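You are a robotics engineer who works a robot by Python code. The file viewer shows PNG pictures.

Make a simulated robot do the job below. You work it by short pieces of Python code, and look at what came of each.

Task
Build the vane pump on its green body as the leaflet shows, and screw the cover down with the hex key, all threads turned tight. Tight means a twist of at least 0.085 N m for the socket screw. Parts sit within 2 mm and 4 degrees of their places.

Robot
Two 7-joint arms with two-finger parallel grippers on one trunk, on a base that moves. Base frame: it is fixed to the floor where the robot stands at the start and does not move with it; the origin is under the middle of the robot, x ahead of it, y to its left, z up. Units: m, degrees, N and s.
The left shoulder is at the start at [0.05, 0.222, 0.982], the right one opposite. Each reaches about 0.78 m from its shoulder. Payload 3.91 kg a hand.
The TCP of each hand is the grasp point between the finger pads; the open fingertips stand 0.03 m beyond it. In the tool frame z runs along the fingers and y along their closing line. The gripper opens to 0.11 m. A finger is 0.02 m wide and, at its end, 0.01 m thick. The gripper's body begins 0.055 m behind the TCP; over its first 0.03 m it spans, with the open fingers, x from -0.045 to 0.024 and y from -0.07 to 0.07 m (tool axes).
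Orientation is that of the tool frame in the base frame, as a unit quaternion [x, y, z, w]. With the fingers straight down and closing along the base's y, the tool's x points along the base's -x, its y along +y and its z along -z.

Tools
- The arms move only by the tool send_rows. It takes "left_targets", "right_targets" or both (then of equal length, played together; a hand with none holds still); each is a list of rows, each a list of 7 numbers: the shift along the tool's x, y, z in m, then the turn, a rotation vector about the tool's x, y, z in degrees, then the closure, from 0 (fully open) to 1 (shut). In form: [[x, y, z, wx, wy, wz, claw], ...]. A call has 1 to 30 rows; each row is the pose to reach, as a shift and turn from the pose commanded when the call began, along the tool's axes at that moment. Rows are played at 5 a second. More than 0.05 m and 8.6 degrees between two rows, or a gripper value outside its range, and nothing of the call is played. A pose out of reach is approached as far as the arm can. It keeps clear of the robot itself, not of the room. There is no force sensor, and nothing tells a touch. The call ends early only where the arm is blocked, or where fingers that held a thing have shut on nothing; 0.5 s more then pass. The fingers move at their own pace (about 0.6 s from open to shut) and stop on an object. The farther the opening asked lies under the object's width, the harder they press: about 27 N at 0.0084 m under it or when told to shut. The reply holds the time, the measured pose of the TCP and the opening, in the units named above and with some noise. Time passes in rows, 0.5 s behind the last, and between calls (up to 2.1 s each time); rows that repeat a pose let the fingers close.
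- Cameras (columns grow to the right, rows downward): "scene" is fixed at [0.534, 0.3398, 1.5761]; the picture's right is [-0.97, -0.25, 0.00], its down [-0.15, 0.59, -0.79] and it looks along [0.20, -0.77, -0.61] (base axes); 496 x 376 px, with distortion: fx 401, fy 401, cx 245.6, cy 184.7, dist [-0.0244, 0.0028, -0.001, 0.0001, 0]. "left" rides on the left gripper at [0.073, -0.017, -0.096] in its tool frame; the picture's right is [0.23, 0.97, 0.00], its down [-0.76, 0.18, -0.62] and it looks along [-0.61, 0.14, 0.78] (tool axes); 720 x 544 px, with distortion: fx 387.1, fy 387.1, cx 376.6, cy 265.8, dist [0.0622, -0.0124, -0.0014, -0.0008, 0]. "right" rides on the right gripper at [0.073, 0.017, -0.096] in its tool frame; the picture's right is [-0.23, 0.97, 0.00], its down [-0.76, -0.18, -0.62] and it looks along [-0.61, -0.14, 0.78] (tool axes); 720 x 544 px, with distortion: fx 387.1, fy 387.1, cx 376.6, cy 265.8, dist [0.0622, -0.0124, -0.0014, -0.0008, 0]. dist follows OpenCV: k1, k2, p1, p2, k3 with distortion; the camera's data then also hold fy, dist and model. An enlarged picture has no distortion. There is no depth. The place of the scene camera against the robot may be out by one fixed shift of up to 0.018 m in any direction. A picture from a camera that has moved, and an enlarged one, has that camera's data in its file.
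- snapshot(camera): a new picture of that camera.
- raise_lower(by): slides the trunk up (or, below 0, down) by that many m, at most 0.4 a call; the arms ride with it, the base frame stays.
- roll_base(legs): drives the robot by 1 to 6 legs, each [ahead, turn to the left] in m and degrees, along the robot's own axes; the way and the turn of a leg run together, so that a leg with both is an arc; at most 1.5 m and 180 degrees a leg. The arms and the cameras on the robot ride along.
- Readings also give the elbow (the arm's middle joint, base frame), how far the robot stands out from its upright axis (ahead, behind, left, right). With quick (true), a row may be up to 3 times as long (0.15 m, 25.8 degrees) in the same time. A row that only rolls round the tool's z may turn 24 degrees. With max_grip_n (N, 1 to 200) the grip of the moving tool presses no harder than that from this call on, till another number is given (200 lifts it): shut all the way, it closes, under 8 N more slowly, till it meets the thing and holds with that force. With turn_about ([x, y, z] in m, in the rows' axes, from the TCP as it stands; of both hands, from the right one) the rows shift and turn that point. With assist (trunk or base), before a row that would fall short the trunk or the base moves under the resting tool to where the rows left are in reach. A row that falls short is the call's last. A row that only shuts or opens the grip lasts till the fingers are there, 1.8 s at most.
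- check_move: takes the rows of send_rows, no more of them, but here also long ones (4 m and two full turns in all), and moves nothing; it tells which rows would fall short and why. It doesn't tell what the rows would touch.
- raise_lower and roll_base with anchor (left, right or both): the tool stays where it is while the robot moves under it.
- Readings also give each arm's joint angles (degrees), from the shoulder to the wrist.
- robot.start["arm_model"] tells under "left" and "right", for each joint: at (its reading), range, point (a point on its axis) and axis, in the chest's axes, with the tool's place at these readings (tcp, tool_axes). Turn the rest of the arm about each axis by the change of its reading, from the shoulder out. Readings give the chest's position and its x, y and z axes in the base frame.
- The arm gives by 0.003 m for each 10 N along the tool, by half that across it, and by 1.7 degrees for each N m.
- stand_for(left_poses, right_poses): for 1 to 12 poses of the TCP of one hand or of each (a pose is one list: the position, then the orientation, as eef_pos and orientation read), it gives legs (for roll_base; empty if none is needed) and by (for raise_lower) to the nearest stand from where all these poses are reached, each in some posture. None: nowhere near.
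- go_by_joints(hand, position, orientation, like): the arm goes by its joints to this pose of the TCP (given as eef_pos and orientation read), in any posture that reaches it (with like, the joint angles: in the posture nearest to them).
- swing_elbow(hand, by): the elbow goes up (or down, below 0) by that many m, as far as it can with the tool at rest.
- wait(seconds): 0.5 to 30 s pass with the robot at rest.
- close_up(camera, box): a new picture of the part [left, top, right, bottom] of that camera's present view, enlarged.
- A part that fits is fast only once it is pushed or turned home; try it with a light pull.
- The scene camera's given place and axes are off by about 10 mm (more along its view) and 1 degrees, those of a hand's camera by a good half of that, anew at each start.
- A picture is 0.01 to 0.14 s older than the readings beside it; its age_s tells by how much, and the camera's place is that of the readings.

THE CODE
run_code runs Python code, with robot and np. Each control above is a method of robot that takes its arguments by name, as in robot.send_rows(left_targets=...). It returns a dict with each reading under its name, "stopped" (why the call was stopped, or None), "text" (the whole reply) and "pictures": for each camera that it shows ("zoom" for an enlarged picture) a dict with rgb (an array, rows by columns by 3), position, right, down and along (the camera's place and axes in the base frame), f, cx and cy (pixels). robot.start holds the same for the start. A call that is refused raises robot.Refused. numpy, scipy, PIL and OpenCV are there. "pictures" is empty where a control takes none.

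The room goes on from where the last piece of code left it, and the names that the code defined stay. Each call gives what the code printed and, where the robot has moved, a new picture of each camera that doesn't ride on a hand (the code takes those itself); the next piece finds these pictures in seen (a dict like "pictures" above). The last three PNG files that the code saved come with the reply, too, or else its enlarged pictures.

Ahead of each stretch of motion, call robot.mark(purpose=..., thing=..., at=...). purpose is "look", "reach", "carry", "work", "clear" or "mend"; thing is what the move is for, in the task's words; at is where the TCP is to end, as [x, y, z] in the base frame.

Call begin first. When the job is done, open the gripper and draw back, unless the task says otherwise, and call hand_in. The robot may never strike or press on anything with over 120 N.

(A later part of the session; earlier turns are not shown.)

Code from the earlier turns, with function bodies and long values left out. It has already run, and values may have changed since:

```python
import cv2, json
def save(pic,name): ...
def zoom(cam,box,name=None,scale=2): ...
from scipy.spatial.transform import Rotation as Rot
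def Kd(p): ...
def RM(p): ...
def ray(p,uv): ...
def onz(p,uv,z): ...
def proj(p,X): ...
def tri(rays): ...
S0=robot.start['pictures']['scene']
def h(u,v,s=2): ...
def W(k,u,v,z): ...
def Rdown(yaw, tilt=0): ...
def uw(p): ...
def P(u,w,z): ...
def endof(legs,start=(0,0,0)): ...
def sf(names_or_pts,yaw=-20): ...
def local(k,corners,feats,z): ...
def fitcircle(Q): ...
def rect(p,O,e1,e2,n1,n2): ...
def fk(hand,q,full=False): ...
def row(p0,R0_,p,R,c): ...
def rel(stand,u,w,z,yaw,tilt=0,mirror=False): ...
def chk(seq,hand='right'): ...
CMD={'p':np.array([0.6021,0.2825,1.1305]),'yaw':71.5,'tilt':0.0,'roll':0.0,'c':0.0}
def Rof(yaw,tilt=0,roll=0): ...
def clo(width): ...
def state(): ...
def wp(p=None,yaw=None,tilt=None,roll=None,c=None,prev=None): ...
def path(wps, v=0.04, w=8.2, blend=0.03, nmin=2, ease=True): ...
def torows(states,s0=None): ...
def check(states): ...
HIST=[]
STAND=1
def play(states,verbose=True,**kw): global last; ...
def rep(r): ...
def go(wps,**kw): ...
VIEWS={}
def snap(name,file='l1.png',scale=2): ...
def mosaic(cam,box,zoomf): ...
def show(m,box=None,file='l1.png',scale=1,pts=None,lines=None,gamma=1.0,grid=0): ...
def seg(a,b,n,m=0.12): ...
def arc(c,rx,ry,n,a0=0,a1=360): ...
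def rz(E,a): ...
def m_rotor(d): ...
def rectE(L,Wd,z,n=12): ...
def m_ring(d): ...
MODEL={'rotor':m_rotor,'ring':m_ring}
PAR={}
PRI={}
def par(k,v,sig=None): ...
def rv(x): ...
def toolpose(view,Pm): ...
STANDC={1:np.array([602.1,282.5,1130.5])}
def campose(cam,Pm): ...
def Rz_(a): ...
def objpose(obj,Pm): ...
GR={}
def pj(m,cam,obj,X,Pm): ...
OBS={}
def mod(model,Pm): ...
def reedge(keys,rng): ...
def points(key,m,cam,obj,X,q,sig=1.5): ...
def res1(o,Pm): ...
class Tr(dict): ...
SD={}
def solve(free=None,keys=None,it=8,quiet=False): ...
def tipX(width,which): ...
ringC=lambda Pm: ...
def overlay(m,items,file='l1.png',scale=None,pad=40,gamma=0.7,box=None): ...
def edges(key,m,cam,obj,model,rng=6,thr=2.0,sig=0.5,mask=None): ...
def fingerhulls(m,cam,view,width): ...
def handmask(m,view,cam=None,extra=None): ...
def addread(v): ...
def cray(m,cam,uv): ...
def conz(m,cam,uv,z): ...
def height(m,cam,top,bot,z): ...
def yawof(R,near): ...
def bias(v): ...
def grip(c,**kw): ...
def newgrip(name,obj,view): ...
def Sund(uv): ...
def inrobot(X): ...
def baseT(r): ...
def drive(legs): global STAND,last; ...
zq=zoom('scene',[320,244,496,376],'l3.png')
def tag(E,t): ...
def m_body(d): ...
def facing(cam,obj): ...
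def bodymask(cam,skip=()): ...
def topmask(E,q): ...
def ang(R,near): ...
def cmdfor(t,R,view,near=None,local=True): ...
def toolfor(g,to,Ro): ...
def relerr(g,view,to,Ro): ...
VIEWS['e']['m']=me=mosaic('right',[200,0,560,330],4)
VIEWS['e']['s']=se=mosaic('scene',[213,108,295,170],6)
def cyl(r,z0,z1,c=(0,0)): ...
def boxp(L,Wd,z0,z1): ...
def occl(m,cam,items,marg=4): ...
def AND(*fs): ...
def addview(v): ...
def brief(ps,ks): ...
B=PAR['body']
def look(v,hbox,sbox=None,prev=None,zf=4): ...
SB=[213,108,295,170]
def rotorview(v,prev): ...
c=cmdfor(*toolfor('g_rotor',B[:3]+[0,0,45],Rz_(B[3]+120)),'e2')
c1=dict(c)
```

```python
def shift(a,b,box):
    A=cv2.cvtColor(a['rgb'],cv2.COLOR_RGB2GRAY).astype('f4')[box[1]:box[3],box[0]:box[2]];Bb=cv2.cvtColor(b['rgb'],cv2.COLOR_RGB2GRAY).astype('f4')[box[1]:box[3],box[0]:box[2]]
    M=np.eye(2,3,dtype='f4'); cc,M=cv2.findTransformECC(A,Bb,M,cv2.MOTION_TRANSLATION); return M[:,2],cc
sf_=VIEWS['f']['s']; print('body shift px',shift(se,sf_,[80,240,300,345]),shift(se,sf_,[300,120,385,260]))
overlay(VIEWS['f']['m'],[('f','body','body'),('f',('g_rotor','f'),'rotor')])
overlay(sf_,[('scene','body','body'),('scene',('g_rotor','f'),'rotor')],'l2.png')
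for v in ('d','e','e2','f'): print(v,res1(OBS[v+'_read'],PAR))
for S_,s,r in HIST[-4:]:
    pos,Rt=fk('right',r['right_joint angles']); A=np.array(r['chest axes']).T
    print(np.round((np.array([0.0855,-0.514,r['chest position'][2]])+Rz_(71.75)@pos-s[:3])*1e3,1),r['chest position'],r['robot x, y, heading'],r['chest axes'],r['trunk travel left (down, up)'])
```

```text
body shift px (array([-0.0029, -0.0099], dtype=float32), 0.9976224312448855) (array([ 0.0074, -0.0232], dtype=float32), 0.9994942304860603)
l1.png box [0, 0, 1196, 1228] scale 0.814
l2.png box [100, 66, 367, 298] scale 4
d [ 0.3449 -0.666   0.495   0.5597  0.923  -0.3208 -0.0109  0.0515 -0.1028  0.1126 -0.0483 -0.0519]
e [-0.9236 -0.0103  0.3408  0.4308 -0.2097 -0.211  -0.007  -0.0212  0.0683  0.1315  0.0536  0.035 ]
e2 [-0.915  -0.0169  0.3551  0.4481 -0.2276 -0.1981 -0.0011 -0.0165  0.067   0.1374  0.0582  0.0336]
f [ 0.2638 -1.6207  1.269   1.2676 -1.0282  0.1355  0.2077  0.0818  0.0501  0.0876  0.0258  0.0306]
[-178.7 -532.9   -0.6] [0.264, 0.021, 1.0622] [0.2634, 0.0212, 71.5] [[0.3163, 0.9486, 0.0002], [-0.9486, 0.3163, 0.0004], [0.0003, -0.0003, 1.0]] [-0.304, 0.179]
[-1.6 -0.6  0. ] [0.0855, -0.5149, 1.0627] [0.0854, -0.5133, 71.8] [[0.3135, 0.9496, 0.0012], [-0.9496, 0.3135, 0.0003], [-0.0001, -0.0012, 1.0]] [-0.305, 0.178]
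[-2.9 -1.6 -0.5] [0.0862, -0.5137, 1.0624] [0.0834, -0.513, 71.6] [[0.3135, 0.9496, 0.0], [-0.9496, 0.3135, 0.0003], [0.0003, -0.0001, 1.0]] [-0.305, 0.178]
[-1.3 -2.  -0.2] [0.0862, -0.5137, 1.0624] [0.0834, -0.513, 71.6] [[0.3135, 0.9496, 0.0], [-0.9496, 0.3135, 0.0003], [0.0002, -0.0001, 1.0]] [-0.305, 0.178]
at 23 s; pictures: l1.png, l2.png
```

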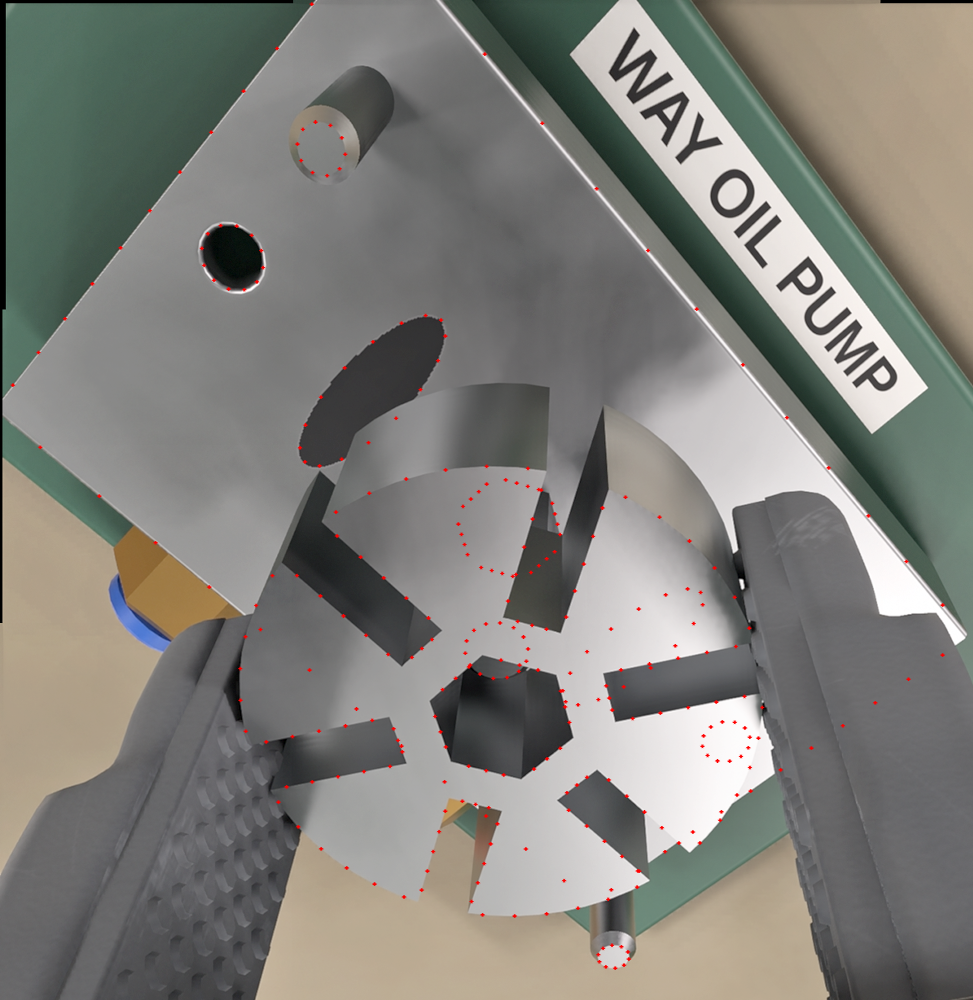

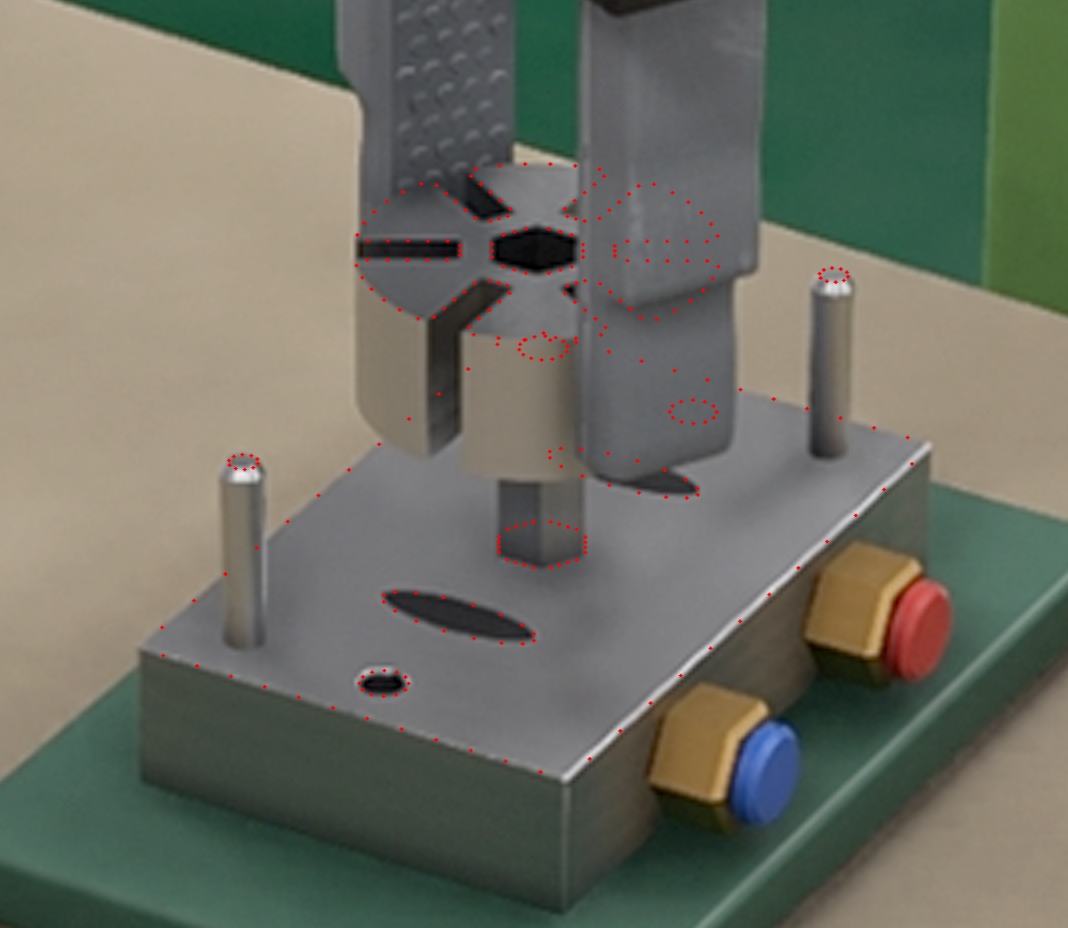

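```python
solve(quiet=True); B=PAR['body']
c=cmdfor(*toolfor('g_rotor',B[:3]+[0.2,-0.15,35],rv([0.12,0.05,0])@Rz_(B[3]+120)),'f'); print(c)
c1=dict(c); c1['p']=c['p']+[0,0,0.008]
go([c1,c],v=0.005,blend=0.001)
rotorview('g','f')
overlay(VIEWS['g']['m'],[('g','body','body'),('g',('g_rotor','g'),'rotor')],scale=.6)
```

```text
{'p': array([ 0.81  , -0.7881,  0.9331]), 'yaw': np.float64(-136.05450755205476), 'tilt': np.float64(-0.14371259412780515), 'roll': np.float64(0.12994339106152145)}
t 24.5 cmd [   0.81     -0.7881    0.9331 -136.0545   -0.1437    0.1299] err mm [-1.2 -3.4 -1.1] deg [-0.09  0.06 -0.41] w 0.0494 q [56.3, 121.2, -89.5, 41.5, -56.8, 84.7, -53.2] trunk 1.0624
t_g [ 0.9  -0.11 -0.49  0.11  0.16 -0.08] +- [0.02 0.02 0.03 0.02 0.03 0.01]
{'g_body': (75, 0.28), 'g_rotor': (130, 0.1)}
(array([ 0.27,  0.11, 34.23]), array([ 0.2 ,  0.13, -0.02]))
l1.png box [0, 0, 1235, 1303] scale 0.6
at 25 s; pictures: scene, l1.png
```

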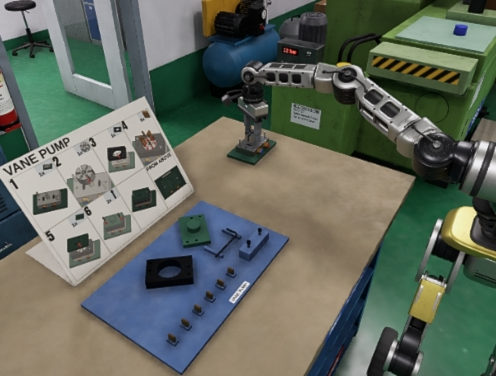

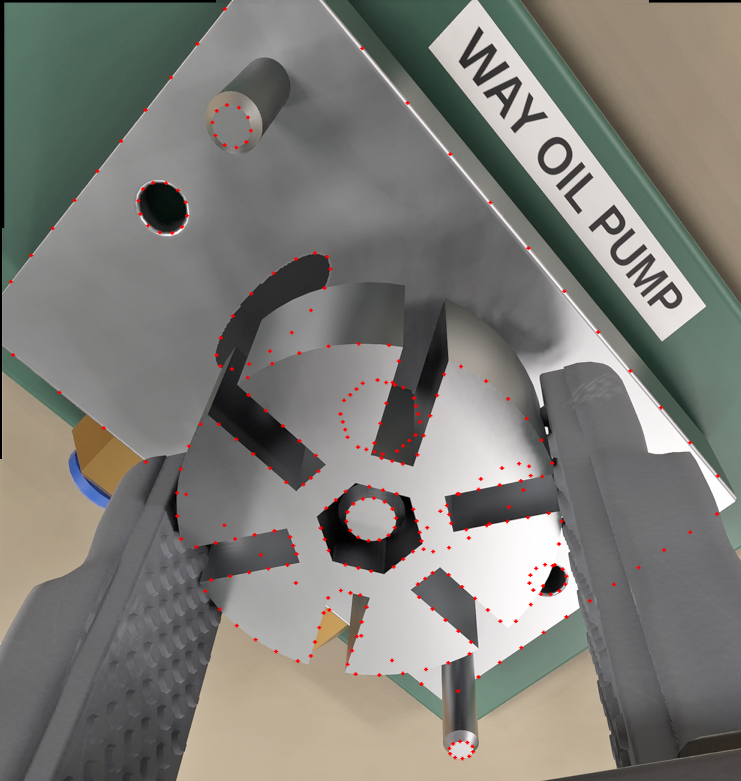

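```python
go([dict(p=CMD['p']+[-0.0002,0,-0.0147])],v=0.007)
rotorview('h','g')
overlay(VIEWS['h']['m'],[('h','body','body'),('h',('g_rotor','h'),'rotor')],scale=.6)
```

```text
t 25.5 cmd [   0.8098   -0.7881    0.9184 -136.0545   -0.1437    0.1299] err mm [-1.7 -2.5  1.9] deg [-0.   -0.16 -0.51] w 0.0495 q [57.9, 121.4, -91.8, 43.2, -56.8, 82.6, -52.5] trunk 1.0625
t_h [ 0.66 -0.2   2.12  0.17 -0.11 -0.14] +- [0.02 0.02 0.03 0.02 0.04 0.02]
{'h_body': (62, 0.82), 'h_rotor': (125, 0.26)}
(array([-0.1 ,  0.03, 22.14]), array([ 0.27, -0.14, -0.08]))
l1.png box [0, 0, 1268, 1314] scale 0.6
at 26 s; pictures: scene, l1.png
```

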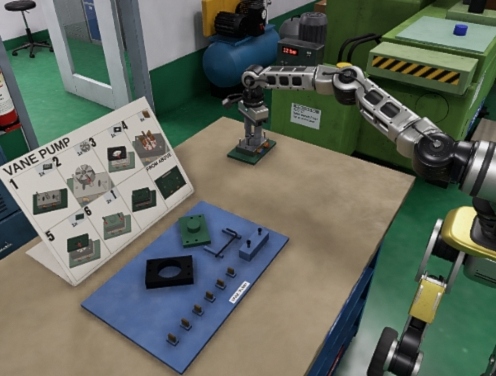

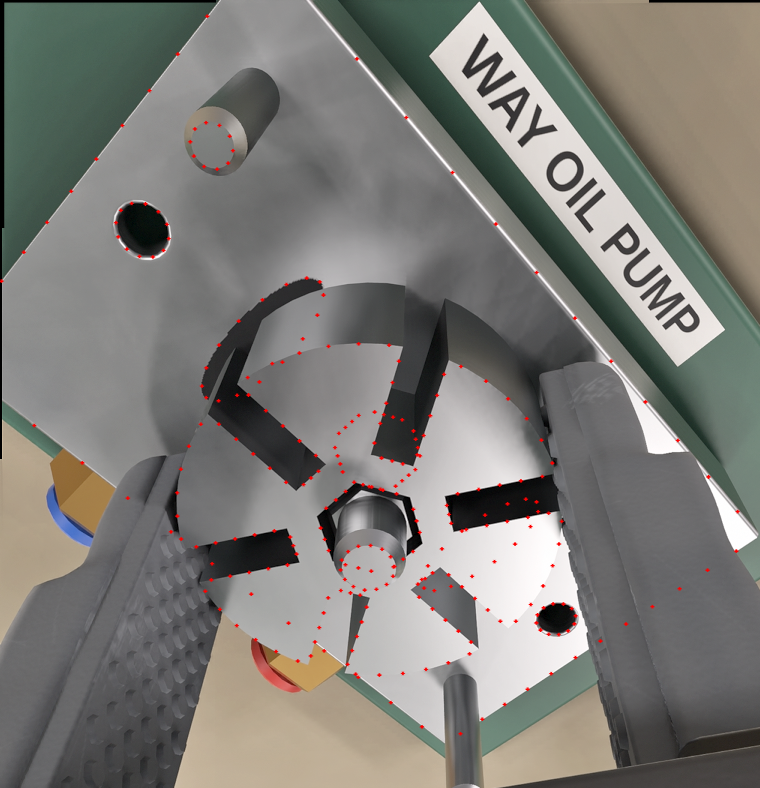

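```python
def m_body(d):
    L,Wd,rh,af,hy,zs_,rs_,zd,rd,px,pa,pb,zr_,zh=d; e=af/2/np.sqrt(3)
    return np.vstack([tag(rectE(L,Wd,zr_),0),tag(arc([43,0,zh],rh,rh,12),1),tag(arc([-43,0,zh],rh,rh,12),1)]+[tag(rz(seg([af/2,-e,0],[af/2,e,0],4,.2),hy+60*k),2) for k in range(6)]+
      [tag(arc([0,0,zs_],rs_,rs_,14),3),tag(arc([43,-22,zd],rd,rd,10),4),tag(arc([-43,22,zd],rd,rd,10),4),tag(arc([px,0,0],pa,pb,16),5),tag(arc([-px,0,0],pa,pb,16),5)])
MODEL['body']=m_body
v_=np.r_[PAR['d_body'],0,0]; par('d_body',v_,[.5,.5,.5,.5,3,3,1,3,1,2,2,2,.6,.6])
bk=[k for k in OBS if k.endswith('_body')]
for rng in (5,4,2.5): solve(quiet=True); reedge(bk,rng)
solve(quiet=True); brief(['d_body','body','he','t_h','g_rotor'],bk); B=PAR['body']
print(relerr('g_rotor','h',B[:3],Rz_(B[3]+120)))
mh=VIEWS['h']['m']
overlay(mh,[('h','body','body')],box=[0,0,1000,900],scale=1.3)
show(VIEWS['h']['s'],[130,120,340,280],'l2.png',5);
```

```text
d_body [103.99  67.68   3.35  12.22  -0.09  30.89   3.34  27.78   2.02  22.98   3.98  11.98  -0.45  -0.49] +- [0.02 0.02 0.01 0.04 0.61 0.05 0.01 0.03 0.   0.01 0.01 0.01 0.03 0.03]
body [ 809.11 -790.1   885.64 -106.5 ] +- [0.6  0.6  0.81 0.06]
he [-9.71  4.39  3.98 -0.29  0.29 -0.  ] +- [0.77 0.14 0.78 0.03 0.03 0.06]
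t_h [ 0.26 -0.03  1.66  0.05 -0.12 -0.14] +- [0.25 0.25 0.24 0.04 0.05 0.06]
g_rotor [ 1.2  -0.06 13.11  0.04  0.06  0.11] +- [0.76 0.1  0.78 0.04 0.04 0.06]
{'d_body': (128, 0.22), 's_body': (108, 0.19), 'e_body': (69, 0.18), 'e2_body': (69, 0.18), 'f_body': (67, 0.17), 'g_body': (75, 0.22), 'h_body': (65, 0.19)}
(array([-0.3 ,  0.12, 21.59]), array([ 0.18, -0.17, -0.11]))
l1.png box [0, 0, 1000, 900] scale 1.3
at 26 s; pictures: l1.png, l2.png
```

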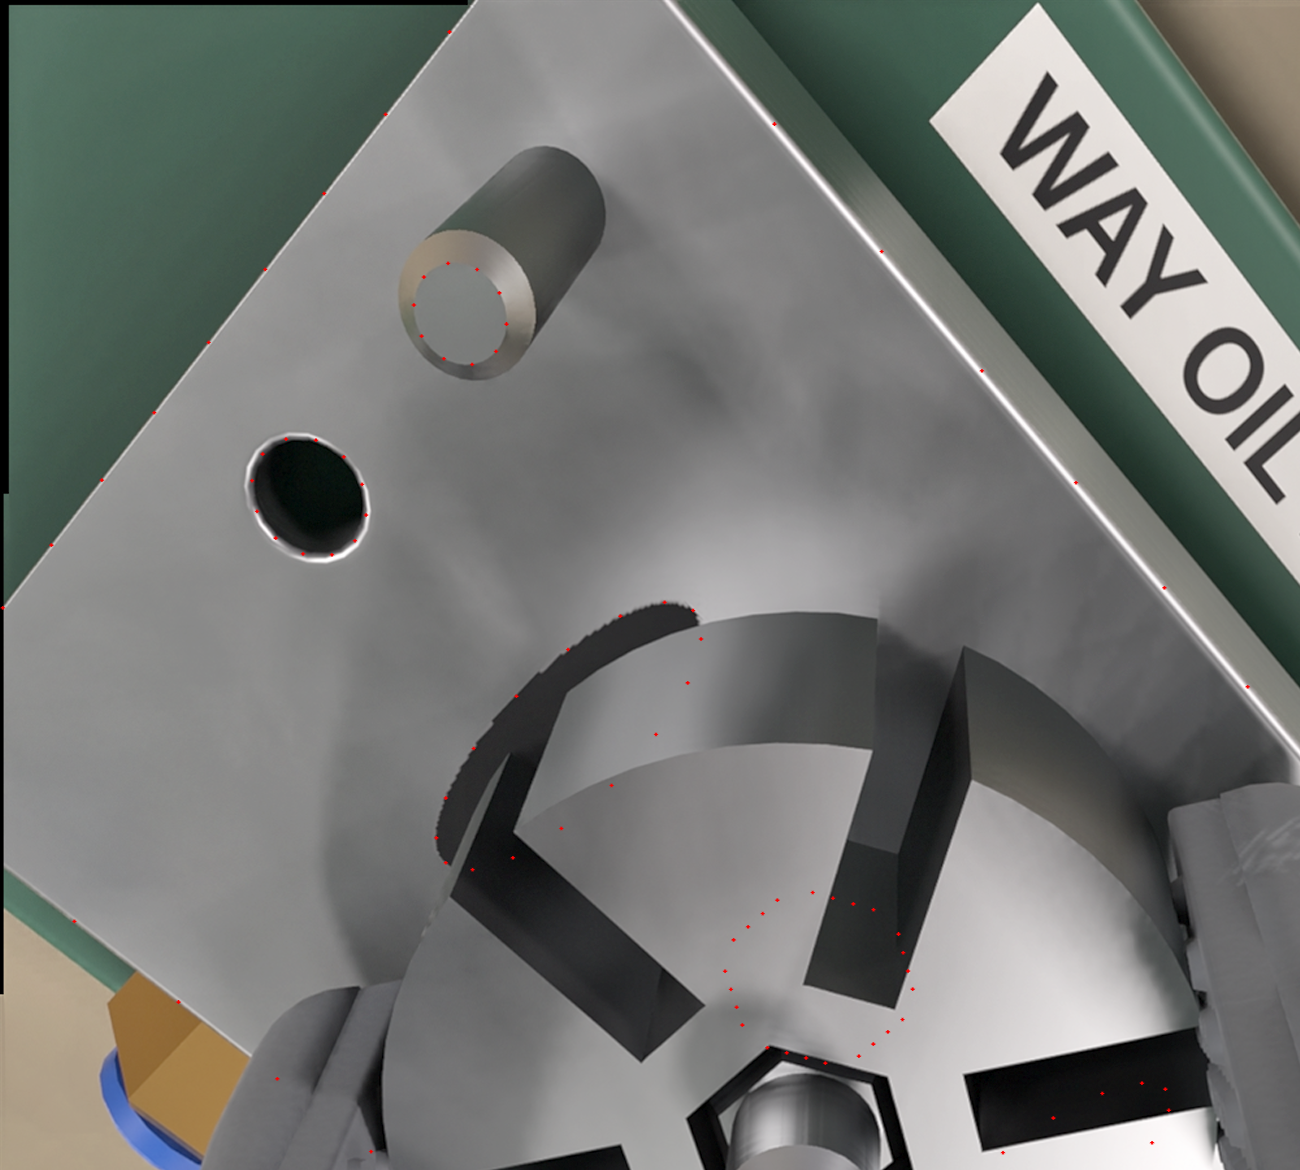

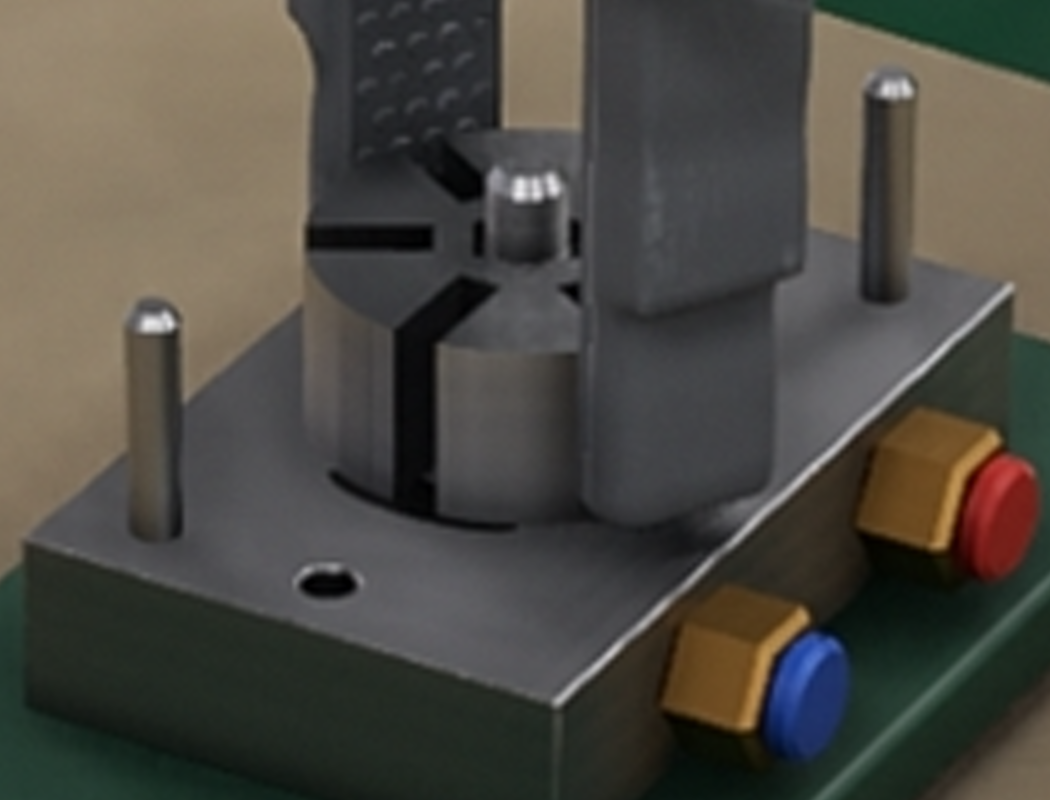

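```python
tr,_=objpose(('g_rotor','h'),PAR)
print('rotor h',height(mh,'h',np.array([872,750])/1.3,np.array([877.5,619])/1.3,tr[2]),height(mh,'h',np.array([971,779])/1.3,np.array([964,645])/1.3,tr[2]))
print('foot',uw(conz(zq,'scene',h(197,517),0)/1e3))
for n_,uv,zs__ in [('shelf1',(208,462),(100,150,200)),('shelf1 near',(70,745),(100,150,200)),('red',(132,570),(120,170,220)),('shelf3',(297,142),(600,650)),('top edge',(8,585),(850,820)),('wheel',(263,725),(90,150)),('wheel',(362,467),(90,150)),('thigh',(527,205),(300,500,700)),('hip',(597,5),(500,700,850))]:
    print(n_,[uw(conz(zq,'scene',h(*uv),z)/1e3) for z in zs__])
print('pelvis',[uw(conz(S0,'scene',Sund((442,232)),z)/1e3) for z in (600,700,800,900)])
```

```text
rotor h 21.551517140435408 21.569677251263215
foot [ 0.569 -0.59   0.   ]
shelf1 [array([ 0.568, -0.568,  0.1  ]), array([ 0.562, -0.532,  0.15 ]), array([ 0.556, -0.495,  0.2  ])]
shelf1 near [array([ 0.563, -0.311,  0.1  ]), array([ 0.558, -0.283,  0.15 ]), array([ 0.552, -0.255,  0.2  ])]
red [array([ 0.578, -0.441,  0.12 ]), array([ 0.571, -0.408,  0.17 ]), array([ 0.565, -0.376,  0.22 ])]
shelf3 [array([ 0.545, -0.429,  0.6  ]), array([ 0.537, -0.381,  0.65 ])]
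top edge [array([0.519, 0.065, 0.85 ]), array([0.524, 0.046, 0.82 ])]
wheel [array([ 0.462, -0.403,  0.09 ]), array([ 0.459, -0.366,  0.15 ])]
wheel [array([ 0.472, -0.637,  0.09 ]), array([ 0.469, -0.59 ,  0.15 ])]
thigh [array([ 0.433, -0.753,  0.3  ]), array([ 0.427, -0.555,  0.5  ]), array([ 0.421, -0.357,  0.7  ])]
hip [array([ 0.436, -0.755,  0.5  ]), array([ 0.429, -0.519,  0.7  ]), array([ 0.423, -0.342,  0.85 ])]
pelvis [array([ 0.405, -0.727,  0.6  ]), array([ 0.404, -0.6  ,  0.7  ]), array([ 0.403, -0.472,  0.8  ]), array([ 0.402, -0.345,  0.9  ])]
at 26 s; pictures: none, as the robot has not moved
```

```python
def asif(stand,p,yaw):
    """pose now that becomes (p,yaw) once the base is at stand"""
    b0,t0=baseT(last); b1=P(stand[0],stand[1],0); t1=stand[2]-20
    return dict(p=b0+Rz_(t0-t1)@(np.array(p)-b1),yaw=yaw+t0-t1)
Bp=PAR['body'][:3]/1e3; Rg=PAR['ring0']
for stn in [(0.305,-0.335,90),(0.305,-0.32,90),(0.305,-0.305,90)]:
    ss=path([dict(p=CMD['p']+[0,0,0.06]),asif(stn,Rg[:3]/1e3+[0,0,0.013],-157.6),asif(stn,Bp+[0,0,0.04],-106.5),asif(stn,P(0.763,0.218,0.90),-200),asif(stn,Bp+[0.012,-0.013,0.045],-226.5),asif(stn,P(0.763,0.218,0.90),-200),asif(stn,Bp+[-0.012,-0.041,0.11],-200)],blend=0.001)
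    print(stn,len(ss),check(ss))
legs=[[0.03,-29],[0.085,0],[0.03,27.3]]
x,y,th=endof(legs,last['robot x, y, heading']); print(uw(np.array([x,y,0])),th+20)
```

```text
(0.305, -0.335, 90) 106 every row is in reach
(0.305, -0.32, 90) 106 every row is in reach
(0.305, -0.305, 90) 106 every row is in reach
[ 0.307 -0.32   0.   ] 89.89999999999999
at 26 s; pictures: scene
```

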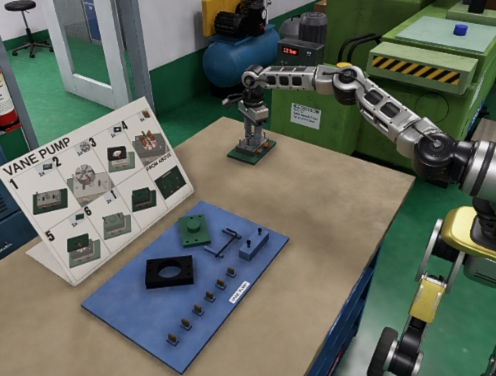

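```python
robot.mark(purpose='clear',thing='rotor',at=list(CMD['p']+[0,0,0.06]))
grip(clo(0.066))
robot.mark(purpose='reach',thing='ring',at=list(Rg[:3]/1e3+[0,0,0.013]))
stn=(0.305,-0.33,90)
c=asif(stn,Rg[:3]/1e3+[0,0,0.10],-157.6); c.update(c=clo(0.092),tilt=0,roll=0)
go([dict(p=CMD['p']+[0,0,0.075],c=clo(0.075)),c])
r=drive([[0.03,-30],[0.076,0],[0.03,28.3]])
p=snap('i')
```

```text
t 26.1 cmd [   0.8098   -0.7881    0.9184 -136.0545   -0.1437    0.1299] err mm [-2. -2. -1.] deg [-0.   -0.16 -0.51] w 0.0666 q [58.1, 121.5, -92.0, 43.7, -56.8, 82.3, -52.2] trunk 1.0623
t 30.5 cmd [   0.765    -0.2899    0.9814 -156.       -0.        0.    ] err mm [-0.8 -3.2 -0.1] deg [-0.25  0.06 -0.1 ] w 0.0926 q [-31.4, 127.0, 3.8, 60.7, -46.5, 80.8, 26.7] trunk 1.062
stopped stopped in leg 2: the robot was blocked (the scanner: something stands in the base's way); the commanded pose is now the measured one base [ 0.273 -0.414  0.   ] 61.7 shoulder [ 0.492 -0.475  0.   ]
t 34.4 cmd [   0.8169   -0.6287    0.9814 -185.9      -0.        0.    ] err mm [-5.8 -1.5  2.1] deg [ 0.01  0.23 -0.29] w 0.0926 q [-31.4, 126.9, 3.9, 60.6, -46.4, 80.8, 26.7] trunk 1.0628
at 34 s; pictures: scene, l1.png
```

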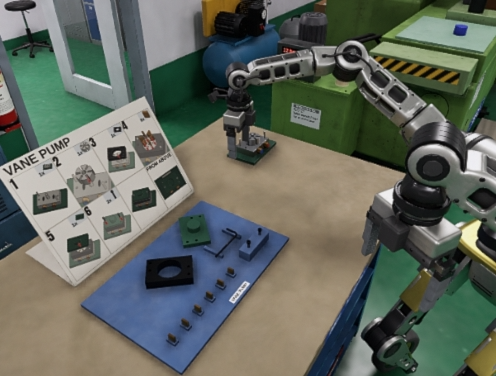

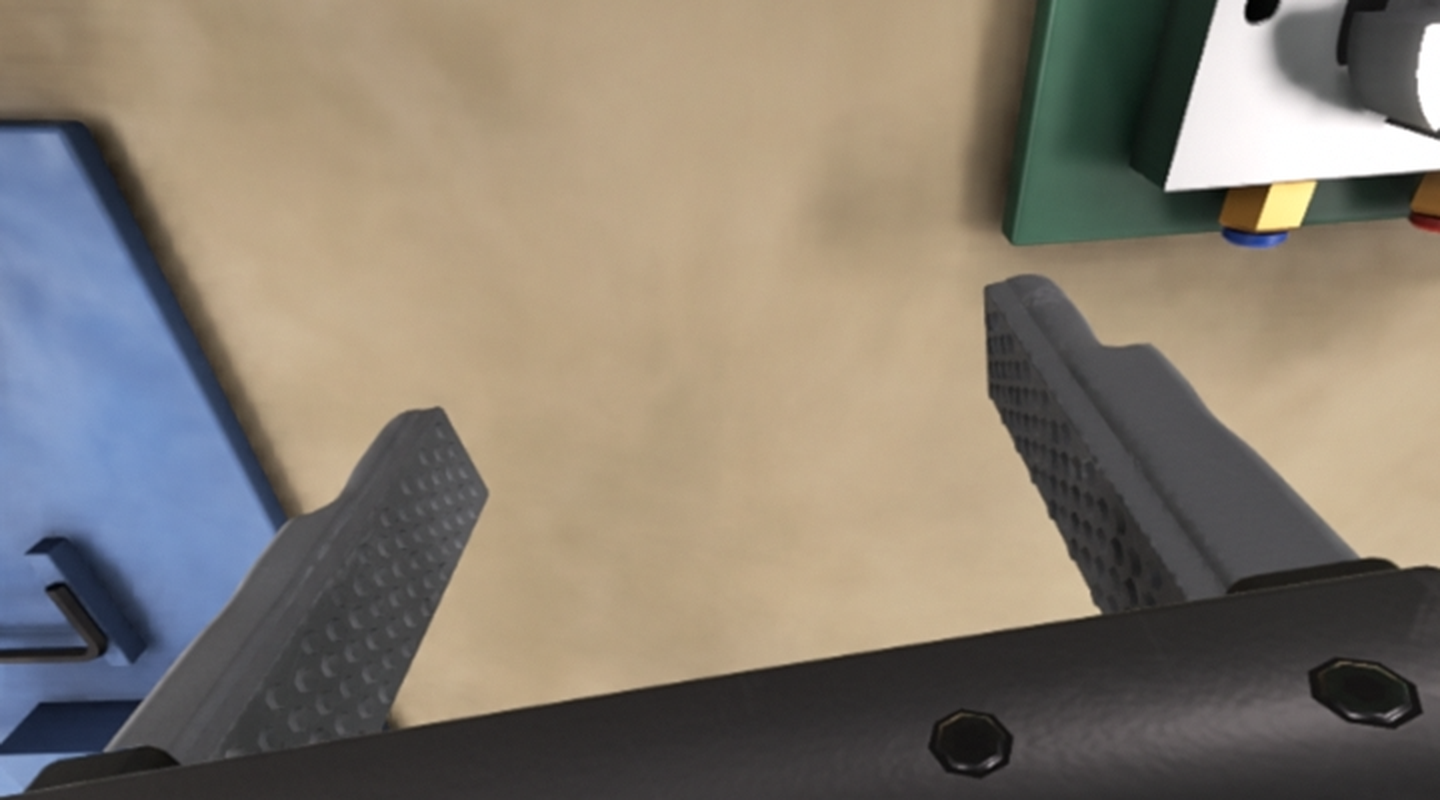

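```python
print(last['text'])
def resync():
    CMD['p']=np.array(last['right_eef_pos']); CMD['yaw'],CMD['tilt'],CMD['roll']=ang(Rot.from_quat(last['right_orientation']).as_matrix(),CMD['yaw'])
resync(); print(state())
def tcp_for_tip(tip,yaw,tilt,d=0.03): return np.array(tip)-Rof(yaw,tilt).apply([0,0,d])
def A_(stn,tip,yaw,tilt=0):
    c=asif(stn,tcp_for_tip(tip,yaw,tilt),yaw); c['tilt']=tilt; c['roll']=0; return c
def slot(a,r=0.018): return Bp+r*np.array([np.cos(np.radians(a)),np.sin(np.radians(a)),0])
for stn in [(0.273,-0.36,90),(0.273,-0.345,90),(0.273,-0.33,90),(0.273,-0.36,95),(0.273,-0.375,95)]:
  for tl in (-15,-25):
    ss=path([A_(stn,Rg[:3]/1e3+[0,0,-0.017],-157.6),A_(stn,Bp+[0,0,0.05],-106.5),A_(stn,P(0.763,0.218,0.872),-200,tl),A_(stn,slot(-46.5)+[0,0,0.05],-226.5,tl),A_(stn,slot(-106.5)+[0,0,0.05],-286.5,tl),A_(stn,slot(13.5)+[0,0,0.05],-166.5,tl)],blend=0.001)
    print(stn,tl,len(ss),check(ss)[:150])
```

```text
time: 34.4
left_eef_pos: [0.4271, -0.1032, 1.1255]
left_orientation: [-0.356, 0.935, 0.0, 0.001]
left_gripper_width: 0.1103
left_joint angles: [114.5, 13.0, -79.2, 60.9, -75.5, 115.1, -126.5]
left_elbow: [0.17, -0.0672, 1.1871]
right_eef_pos: [0.8111, -0.6302, 0.9835]
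right_orientation: [0.999, -0.054, -0.002, 0.0]
right_gripper_width: 0.0926
right_joint angles: [-31.4, 126.9, 3.9, 60.6, -46.4, 80.8, 26.7]
right_elbow: [0.5397, -0.7171, 1.2045]
trunk travel left (down, up): [-0.304, 0.178]
robot x, y, heading: [0.1148, -0.4823, 41.7]
stands out: [0.533, 0.293, 0.339, 0.668]
chest position: [0.1122, -0.4795, 1.0628]
chest axes: [[0.7471, 0.6648, 0.0], [-0.6648, 0.7471, 0.0], [0.0, 0.0, 1.0]]
stopped in leg 2: the robot was blocked (the scanner: something stands in the base's way); the commanded pose is now the measured one
[   0.8111   -0.6302    0.9835 -186.1881    0.2287   -0.0124    0.1636]
(0.273, -0.36, 90) -15 78 every row is in reach
(0.273, -0.36, 90) -25 77 every row is in reach
(0.273, -0.345, 90) -15 78 every row is in reach
(0.273, -0.345, 90) -25 77 every row is in reach
(0.273, -0.33, 90) -15 78 every row is in reach
(0.273, -0.33, 90) -25 77 every row is in reach
(0.273, -0.36, 95) -15 78 every row is in reach
(0.273, -0.36, 95) -25 78 every row is in reach
(0.273, -0.375, 95) -15 78 every row is in reach
(0.273, -0.375, 95) -25 77 every row is in reach
at 34 s; pictures: scene
```

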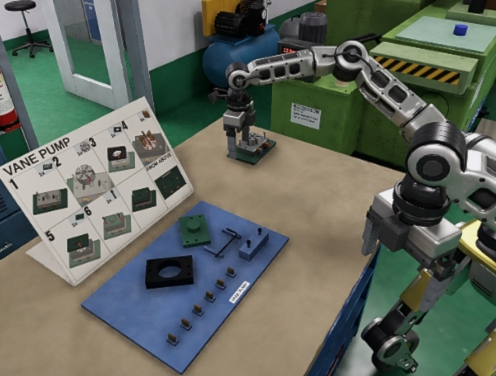

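```python
def checkw(wps):
    S=[state()]
    for d in wps: S.append(wp(prev=S[-1],**d))
    n=max(1,min(4,28//len(wps))); D=[]
    for a,b in zip(S[:-1],S[1:]): D+= [a+(b-a)*t for t in np.arange(1,4*n+1)/(4*n)]
    return robot.check_move(right_targets=torows(D)[3::4])['text'],n
for stn in [(0.273,-0.36,90),(0.273,-0.345,90),(0.273,-0.33,90),(0.273,-0.36,95),(0.273,-0.375,95)]:
  for tl in (-15,-25):
    print(stn,tl,str(checkw([A_(stn,Rg[:3]/1e3+[0,0,-0.017],-157.6),A_(stn,Bp+[0,0,0.05],-106.5),A_(stn,P(0.763,0.218,0.872),-200,tl),A_(stn,slot(-46.5)+[0,0,0.05],-226.5,tl),A_(stn,slot(-106.5)+[0,0,0.05],-286.5,tl),A_(stn,slot(13.5)+[0,0,0.05],-166.5,tl)]))[:150])
```

```text
(0.273, -0.36, 90) -15 ('right hand would fall short: row 12 (row 12: joint 1, 2 at its end (1 is at the shoulder); short by 0.013 m and 2.0 degrees; another posture of the 
(0.273, -0.36, 90) -25 ('right hand would fall short: row 12 (row 12: joint 1, 2 at its end (1 is at the shoulder); short by 0.009 m and 1.0 degrees; another posture of the 
(0.273, -0.345, 90) -15 ('every row is in reach', 4)
(0.273, -0.345, 90) -25 ('every row is in reach', 4)
(0.273, -0.33, 90) -15 ('every row is in reach', 4)
(0.273, -0.33, 90) -25 ('every row is in reach', 4)
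(0.273, -0.36, 95) -15 ('every row is in reach', 4)
(0.273, -0.36, 95) -25 ('every row is in reach', 4)
(0.273, -0.375, 95) -15 ('every row is in reach', 4)
(0.273, -0.375, 95) -25 ('every row is in reach', 4)
at 34 s; pictures: scene
```

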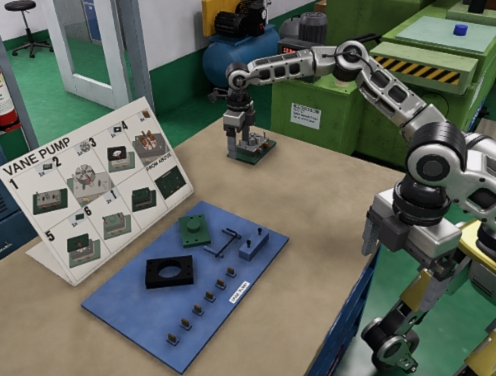

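```python
r=drive([[0.0,29.2],[0.074,0]])
resync(); CMD['tilt']=0.1; CMD['roll']=0.0; STANDC[STAND]=CMD['p']*1e3; par('b_%d'%STAND,np.zeros(6),[1.5,1.5,1.5,.15,.15,.2]); print(STAND,state())
m,s=look('j',[40,0,640,350])
overlay(m,[('j','ring0','ring'),('j',(None,'j'),tipX(92.6,[(1,-1),(-1,-1),(1,1),(-1,1)])(PAR))],box=[0,0,m['rgb'].shape[1],m['rgb'].shape[0]],scale=.6)
```

```text
stopped None base [ 0.267 -0.336  0.   ] 91.0 shoulder [ 0.488 -0.282  0.   ]
t 37.2 cmd [   0.8152   -0.195     0.9835 -156.8881    0.2287   -0.0124] err mm [ 4.4 -6.1 -0.9] deg [ 0.08 -0.09 -0.15] w 0.0926 q [-31.2, 127.0, 3.8, 60.8, -46.4, 80.8, 26.8] trunk 1.0623
4 [   0.8196   -0.2011    0.9826 -157.043     0.1       0.        0.1636]
l1.png box [0, 0, 2383, 1400] scale 0.6
at 37 s; pictures: scene, l1.png
```

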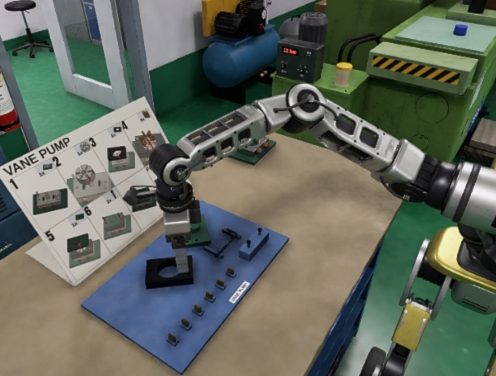

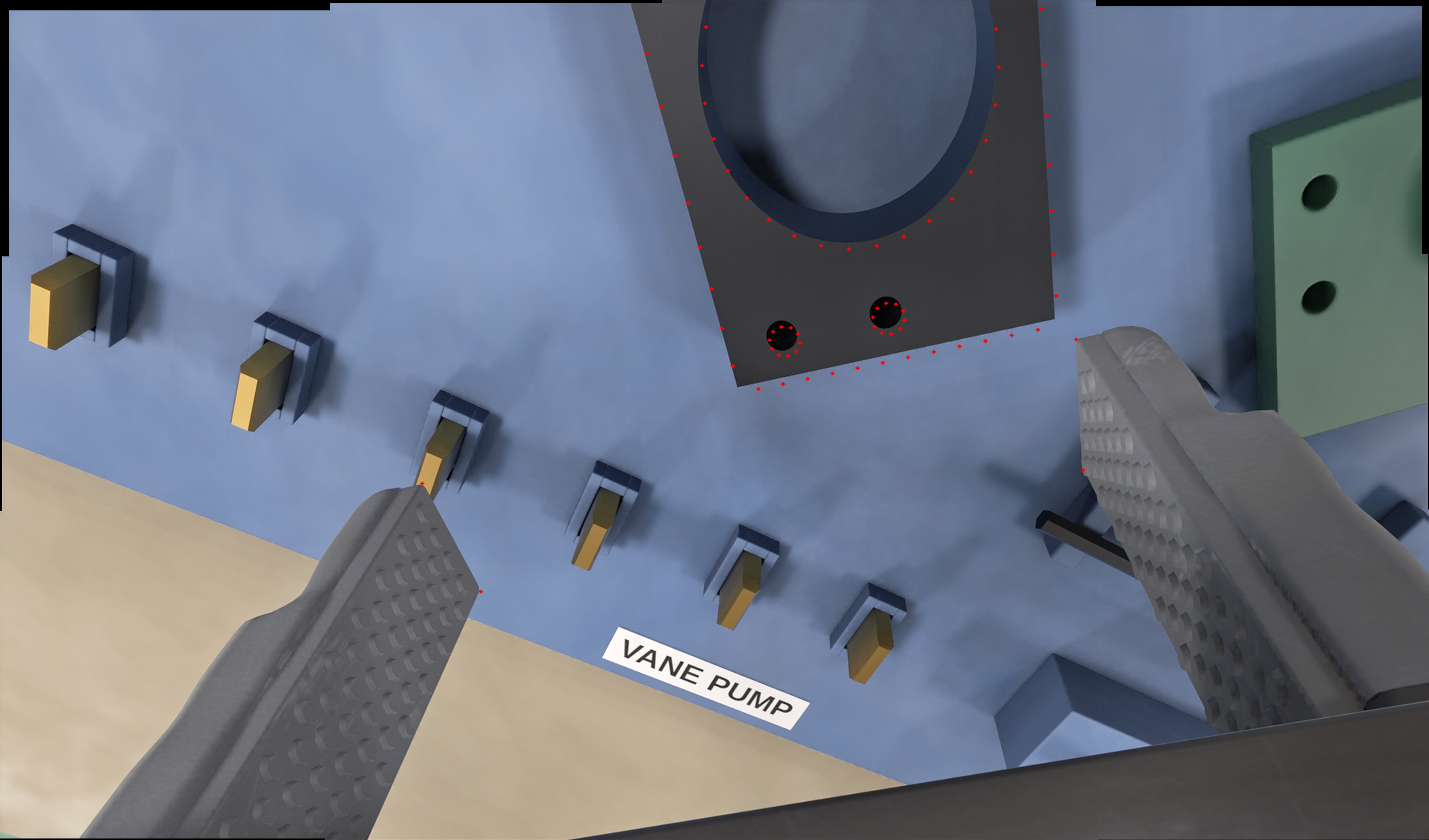

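```python
mj=VIEWS['j']['m']
for rng in (14,6,2.5):
    edges('j_ring',mj,'j','ring0','ring',rng,mask=AND(topmask,handmask(mj,'j'))); solve(['t_j','b_4'],quiet=True)
brief(['t_j','b_4'],['j_ring'])
VIEWS['j']['v']=mosaic('right',[40,80,200,190],6); show(VIEWS['j']['v'],None,'l2.png',1.4)
Rg=PAR['ring0']
c=cmdfor(Rg[:3]+[0,0,13],Rof(Rg[3]).as_matrix(),'j'); print(c)
c1=dict(c); c1['p']=c['p']+[0,0,0.045]
go([c1,c],v=0.025,blend=0.02)
m,s=look('k',[100,0,640,340],prev='j')
for rng in (20,8,2.5):
    edges('k_ring',m,'k','ring0','ring',rng,mask=AND(topmask,handmask(m,'k'))); solve(['t_k'],quiet=True)
brief(['t_k'],['k_ring']); newgrip('g_ring','ring0','k'); print(PAR['g_ring'],GR['g_ring'])
overlay(m,[('k','ring0','ring')])
```

```text
t_j [-0.12 -0.1   0.08 -0.02  0.   -0.02] +- [0.56 0.56 0.56 0.1  0.1  0.12]
b_4 [-0.77 -0.62  0.5  -0.04  0.01 -0.04] +- [0.57 0.57 0.56 0.1  0.1  0.12]
{'j_ring': (65, 0.17)}
{'p': array([ 0.8623, -0.2096,  0.8939]), 'yaw': np.float64(-157.5950099412446), 'tilt': np.float64(-0.032729670271963905), 'roll': np.float64(0.049040141462629666)}
t 39.0 cmd [   0.8623   -0.2096    0.8939 -157.595    -0.0327    0.049 ] err mm [-0.5 -0.3  0.1] deg [-0.1   0.24 -0.03] w 0.0926 q [-50.7, 123.6, 9.1, 49.4, -42.1, 73.4, 18.5] trunk 1.0623
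t_k [-0.25 -0.32  0.02 -0.17  0.2   0.06] +- [0.01 0.01 0.02 0.04 0.03 0.01]
{'k_ring': (105, 0.28)}
[ 0.2575 -0.1712 12.9409  0.      0.      0.    ] [[-1.     -0.0014 -0.0041]
 [-0.0014  1.      0.0012]
 [ 0.0041  0.0012 -1.    ]]
l1.png box [271, 0, 1527, 1353] scale 0.739
at 39 s; pictures: scene, l2.png, l1.png
```

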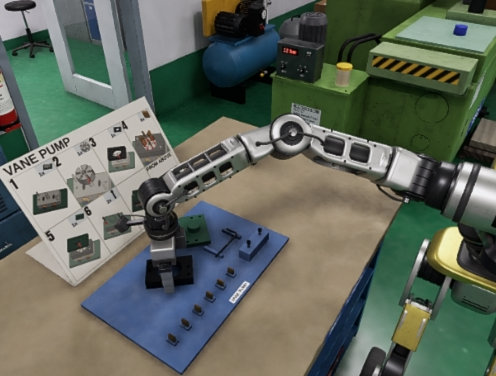

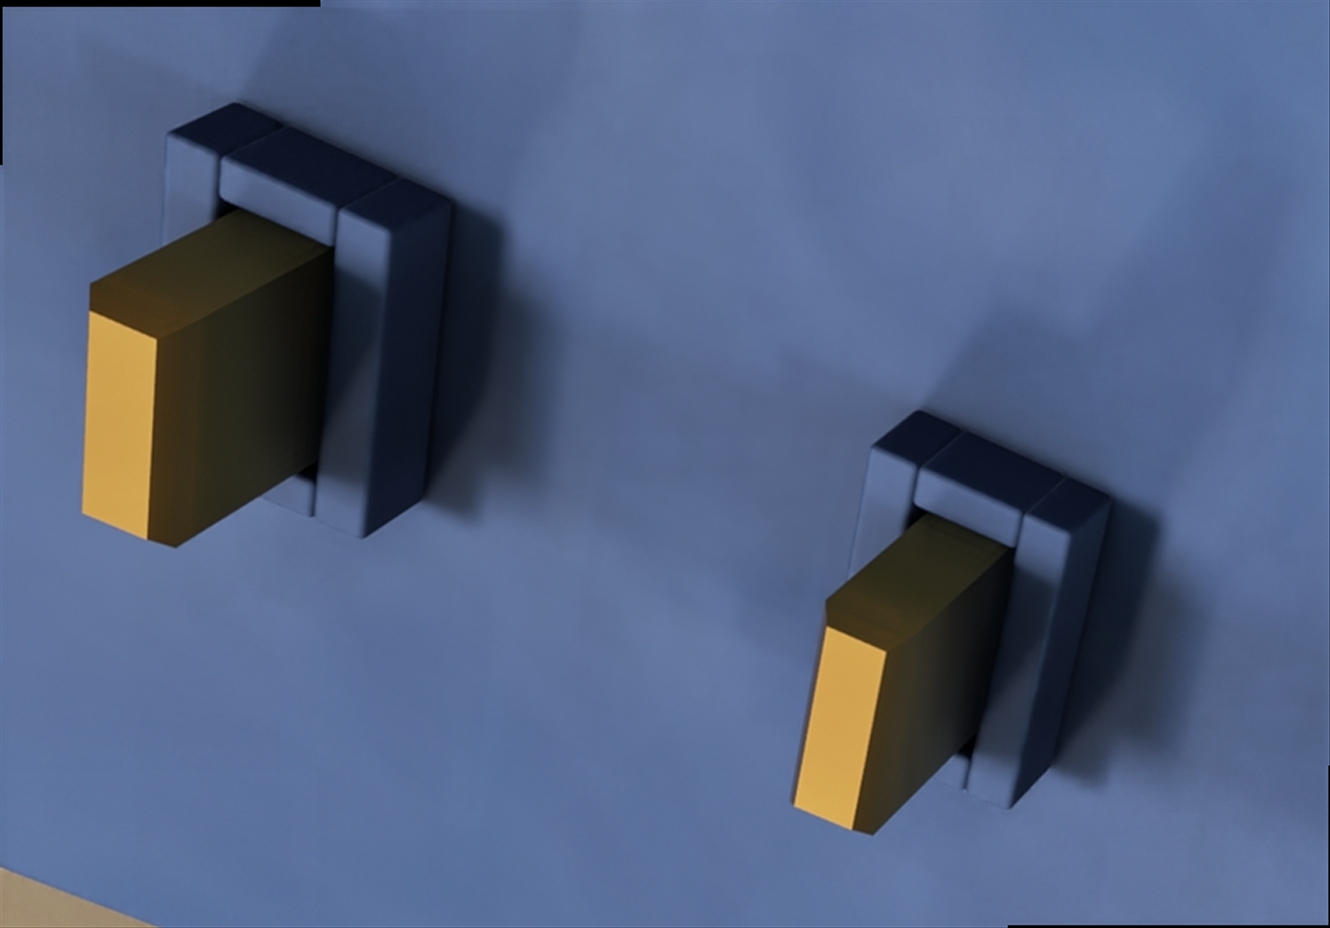

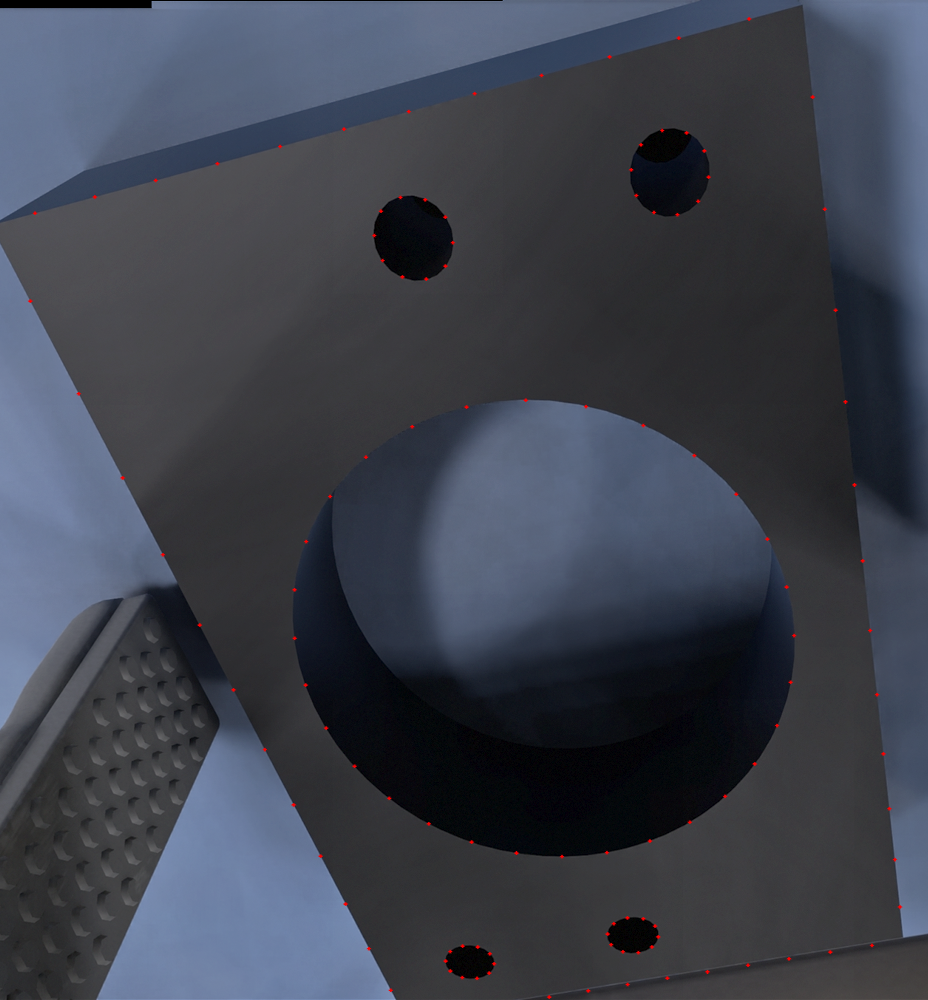

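```python
# label on the base plate and the placed rotor as further marks for the hand camera
B=PAR['body']; Lq=[Rz_(-B[3])@(conz(mh,'h',np.array(uv)/1.3,B[2]-22)-B[:3]) for uv in [(929,121),(1038,3)]]; print(Lq)
def m_label(d): 
    E=rectE(d[3],d[4],0,8); E[:,:3]+=d[:3]; return E
MODEL['label']=m_label; par('d_label',[0,(Lq[0][1]+Lq[1][1])/2,-22,abs(Lq[0][0])*2,abs(Lq[0][1]-Lq[1][1])])
for rng in (16,8,3):
    for v in 'efgh':
        mm=VIEWS[v]['m']; edges(v+'_label',mm,v,'body','label',rng,thr=8,mask=AND(topmask,handmask(mm,v),occl(mm,v,[('body',boxp(104,68,0,-22))])))
    solve(['d_label'],quiet=rng>3)
sj=mosaic('scene',SB,6)
robot.mark(purpose='reach',thing='ring',at=list(CMD['p']))
grip(1.0)
robot.mark(purpose='carry',thing='ring',at=list(B[:3]/1e3+[0,0,0.035]))
c=cmdfor(*toolfor('g_ring',B[:3]+[0,0,56],Rz_(B[3])),'k'); print(c)
c1=dict(c); c1['p']=c['p']+[0,0,0.025]
go([dict(p=CMD['p']+[0,0,0.085]),c1,c],blend=0.04)
m,s=look('l',[100,0,640,340],SB,prev='k')
par('rotor1',[B[0],B[1],B[2]+21.56,B[3]])
overlay(m,[('l',('g_ring','l'),'ring'),('l','rotor1','rotor'),('l','body','label'),('l','body','body')])
overlay(s,[('scene',('g_ring','l'),'ring'),('scene','body','body')],'l2.png')
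```

```text
[array([-30.0102,  38.4564, -22.    ]), array([-29.9803,  47.5001, -22.    ])]
d_label [ -0.13  43.   -21.54  59.93   9.04] +- [0.08 0.01 0.31 0.11 0.02]
{'e_label': (26, 0.23), 'f_label': (27, 0.03), 'g_label': (29, 0.16), 'h_label': (30, 0.04)}
t 39.9 cmd [   0.8623   -0.2096    0.8939 -157.595    -0.0327    0.049 ] err mm [-0.3  0.1  0.7] deg [-0.1   0.24 -0.03] w 0.0679 q [-50.5, 123.5, 9.0, 49.4, -42.1, 73.5, 18.5] trunk 1.0623
{'p': array([ 0.8106, -0.7894,  0.9537]), 'yaw': np.float64(-106.44255354830945), 'tilt': np.float64(-0.023473433814227625), 'roll': np.float64(-0.2029240638943384)}
t 44.9 cmd [   0.8106   -0.7894    0.9537 -106.4426   -0.0235   -0.2029] err mm [-1.   1.8  0.3] deg [ 0.01  0.04 -0.14] w 0.0679 q [64.4, 127.3, -92.0, 33.8, -62.7, 90.2, -96.2] trunk 1.0616
l1.png box [271, 0, 1527, 1353] scale 0.739
l2.png box [98, 20, 371, 299] scale 3.584
at 45 s; pictures: scene, l1.png, l2.png
```

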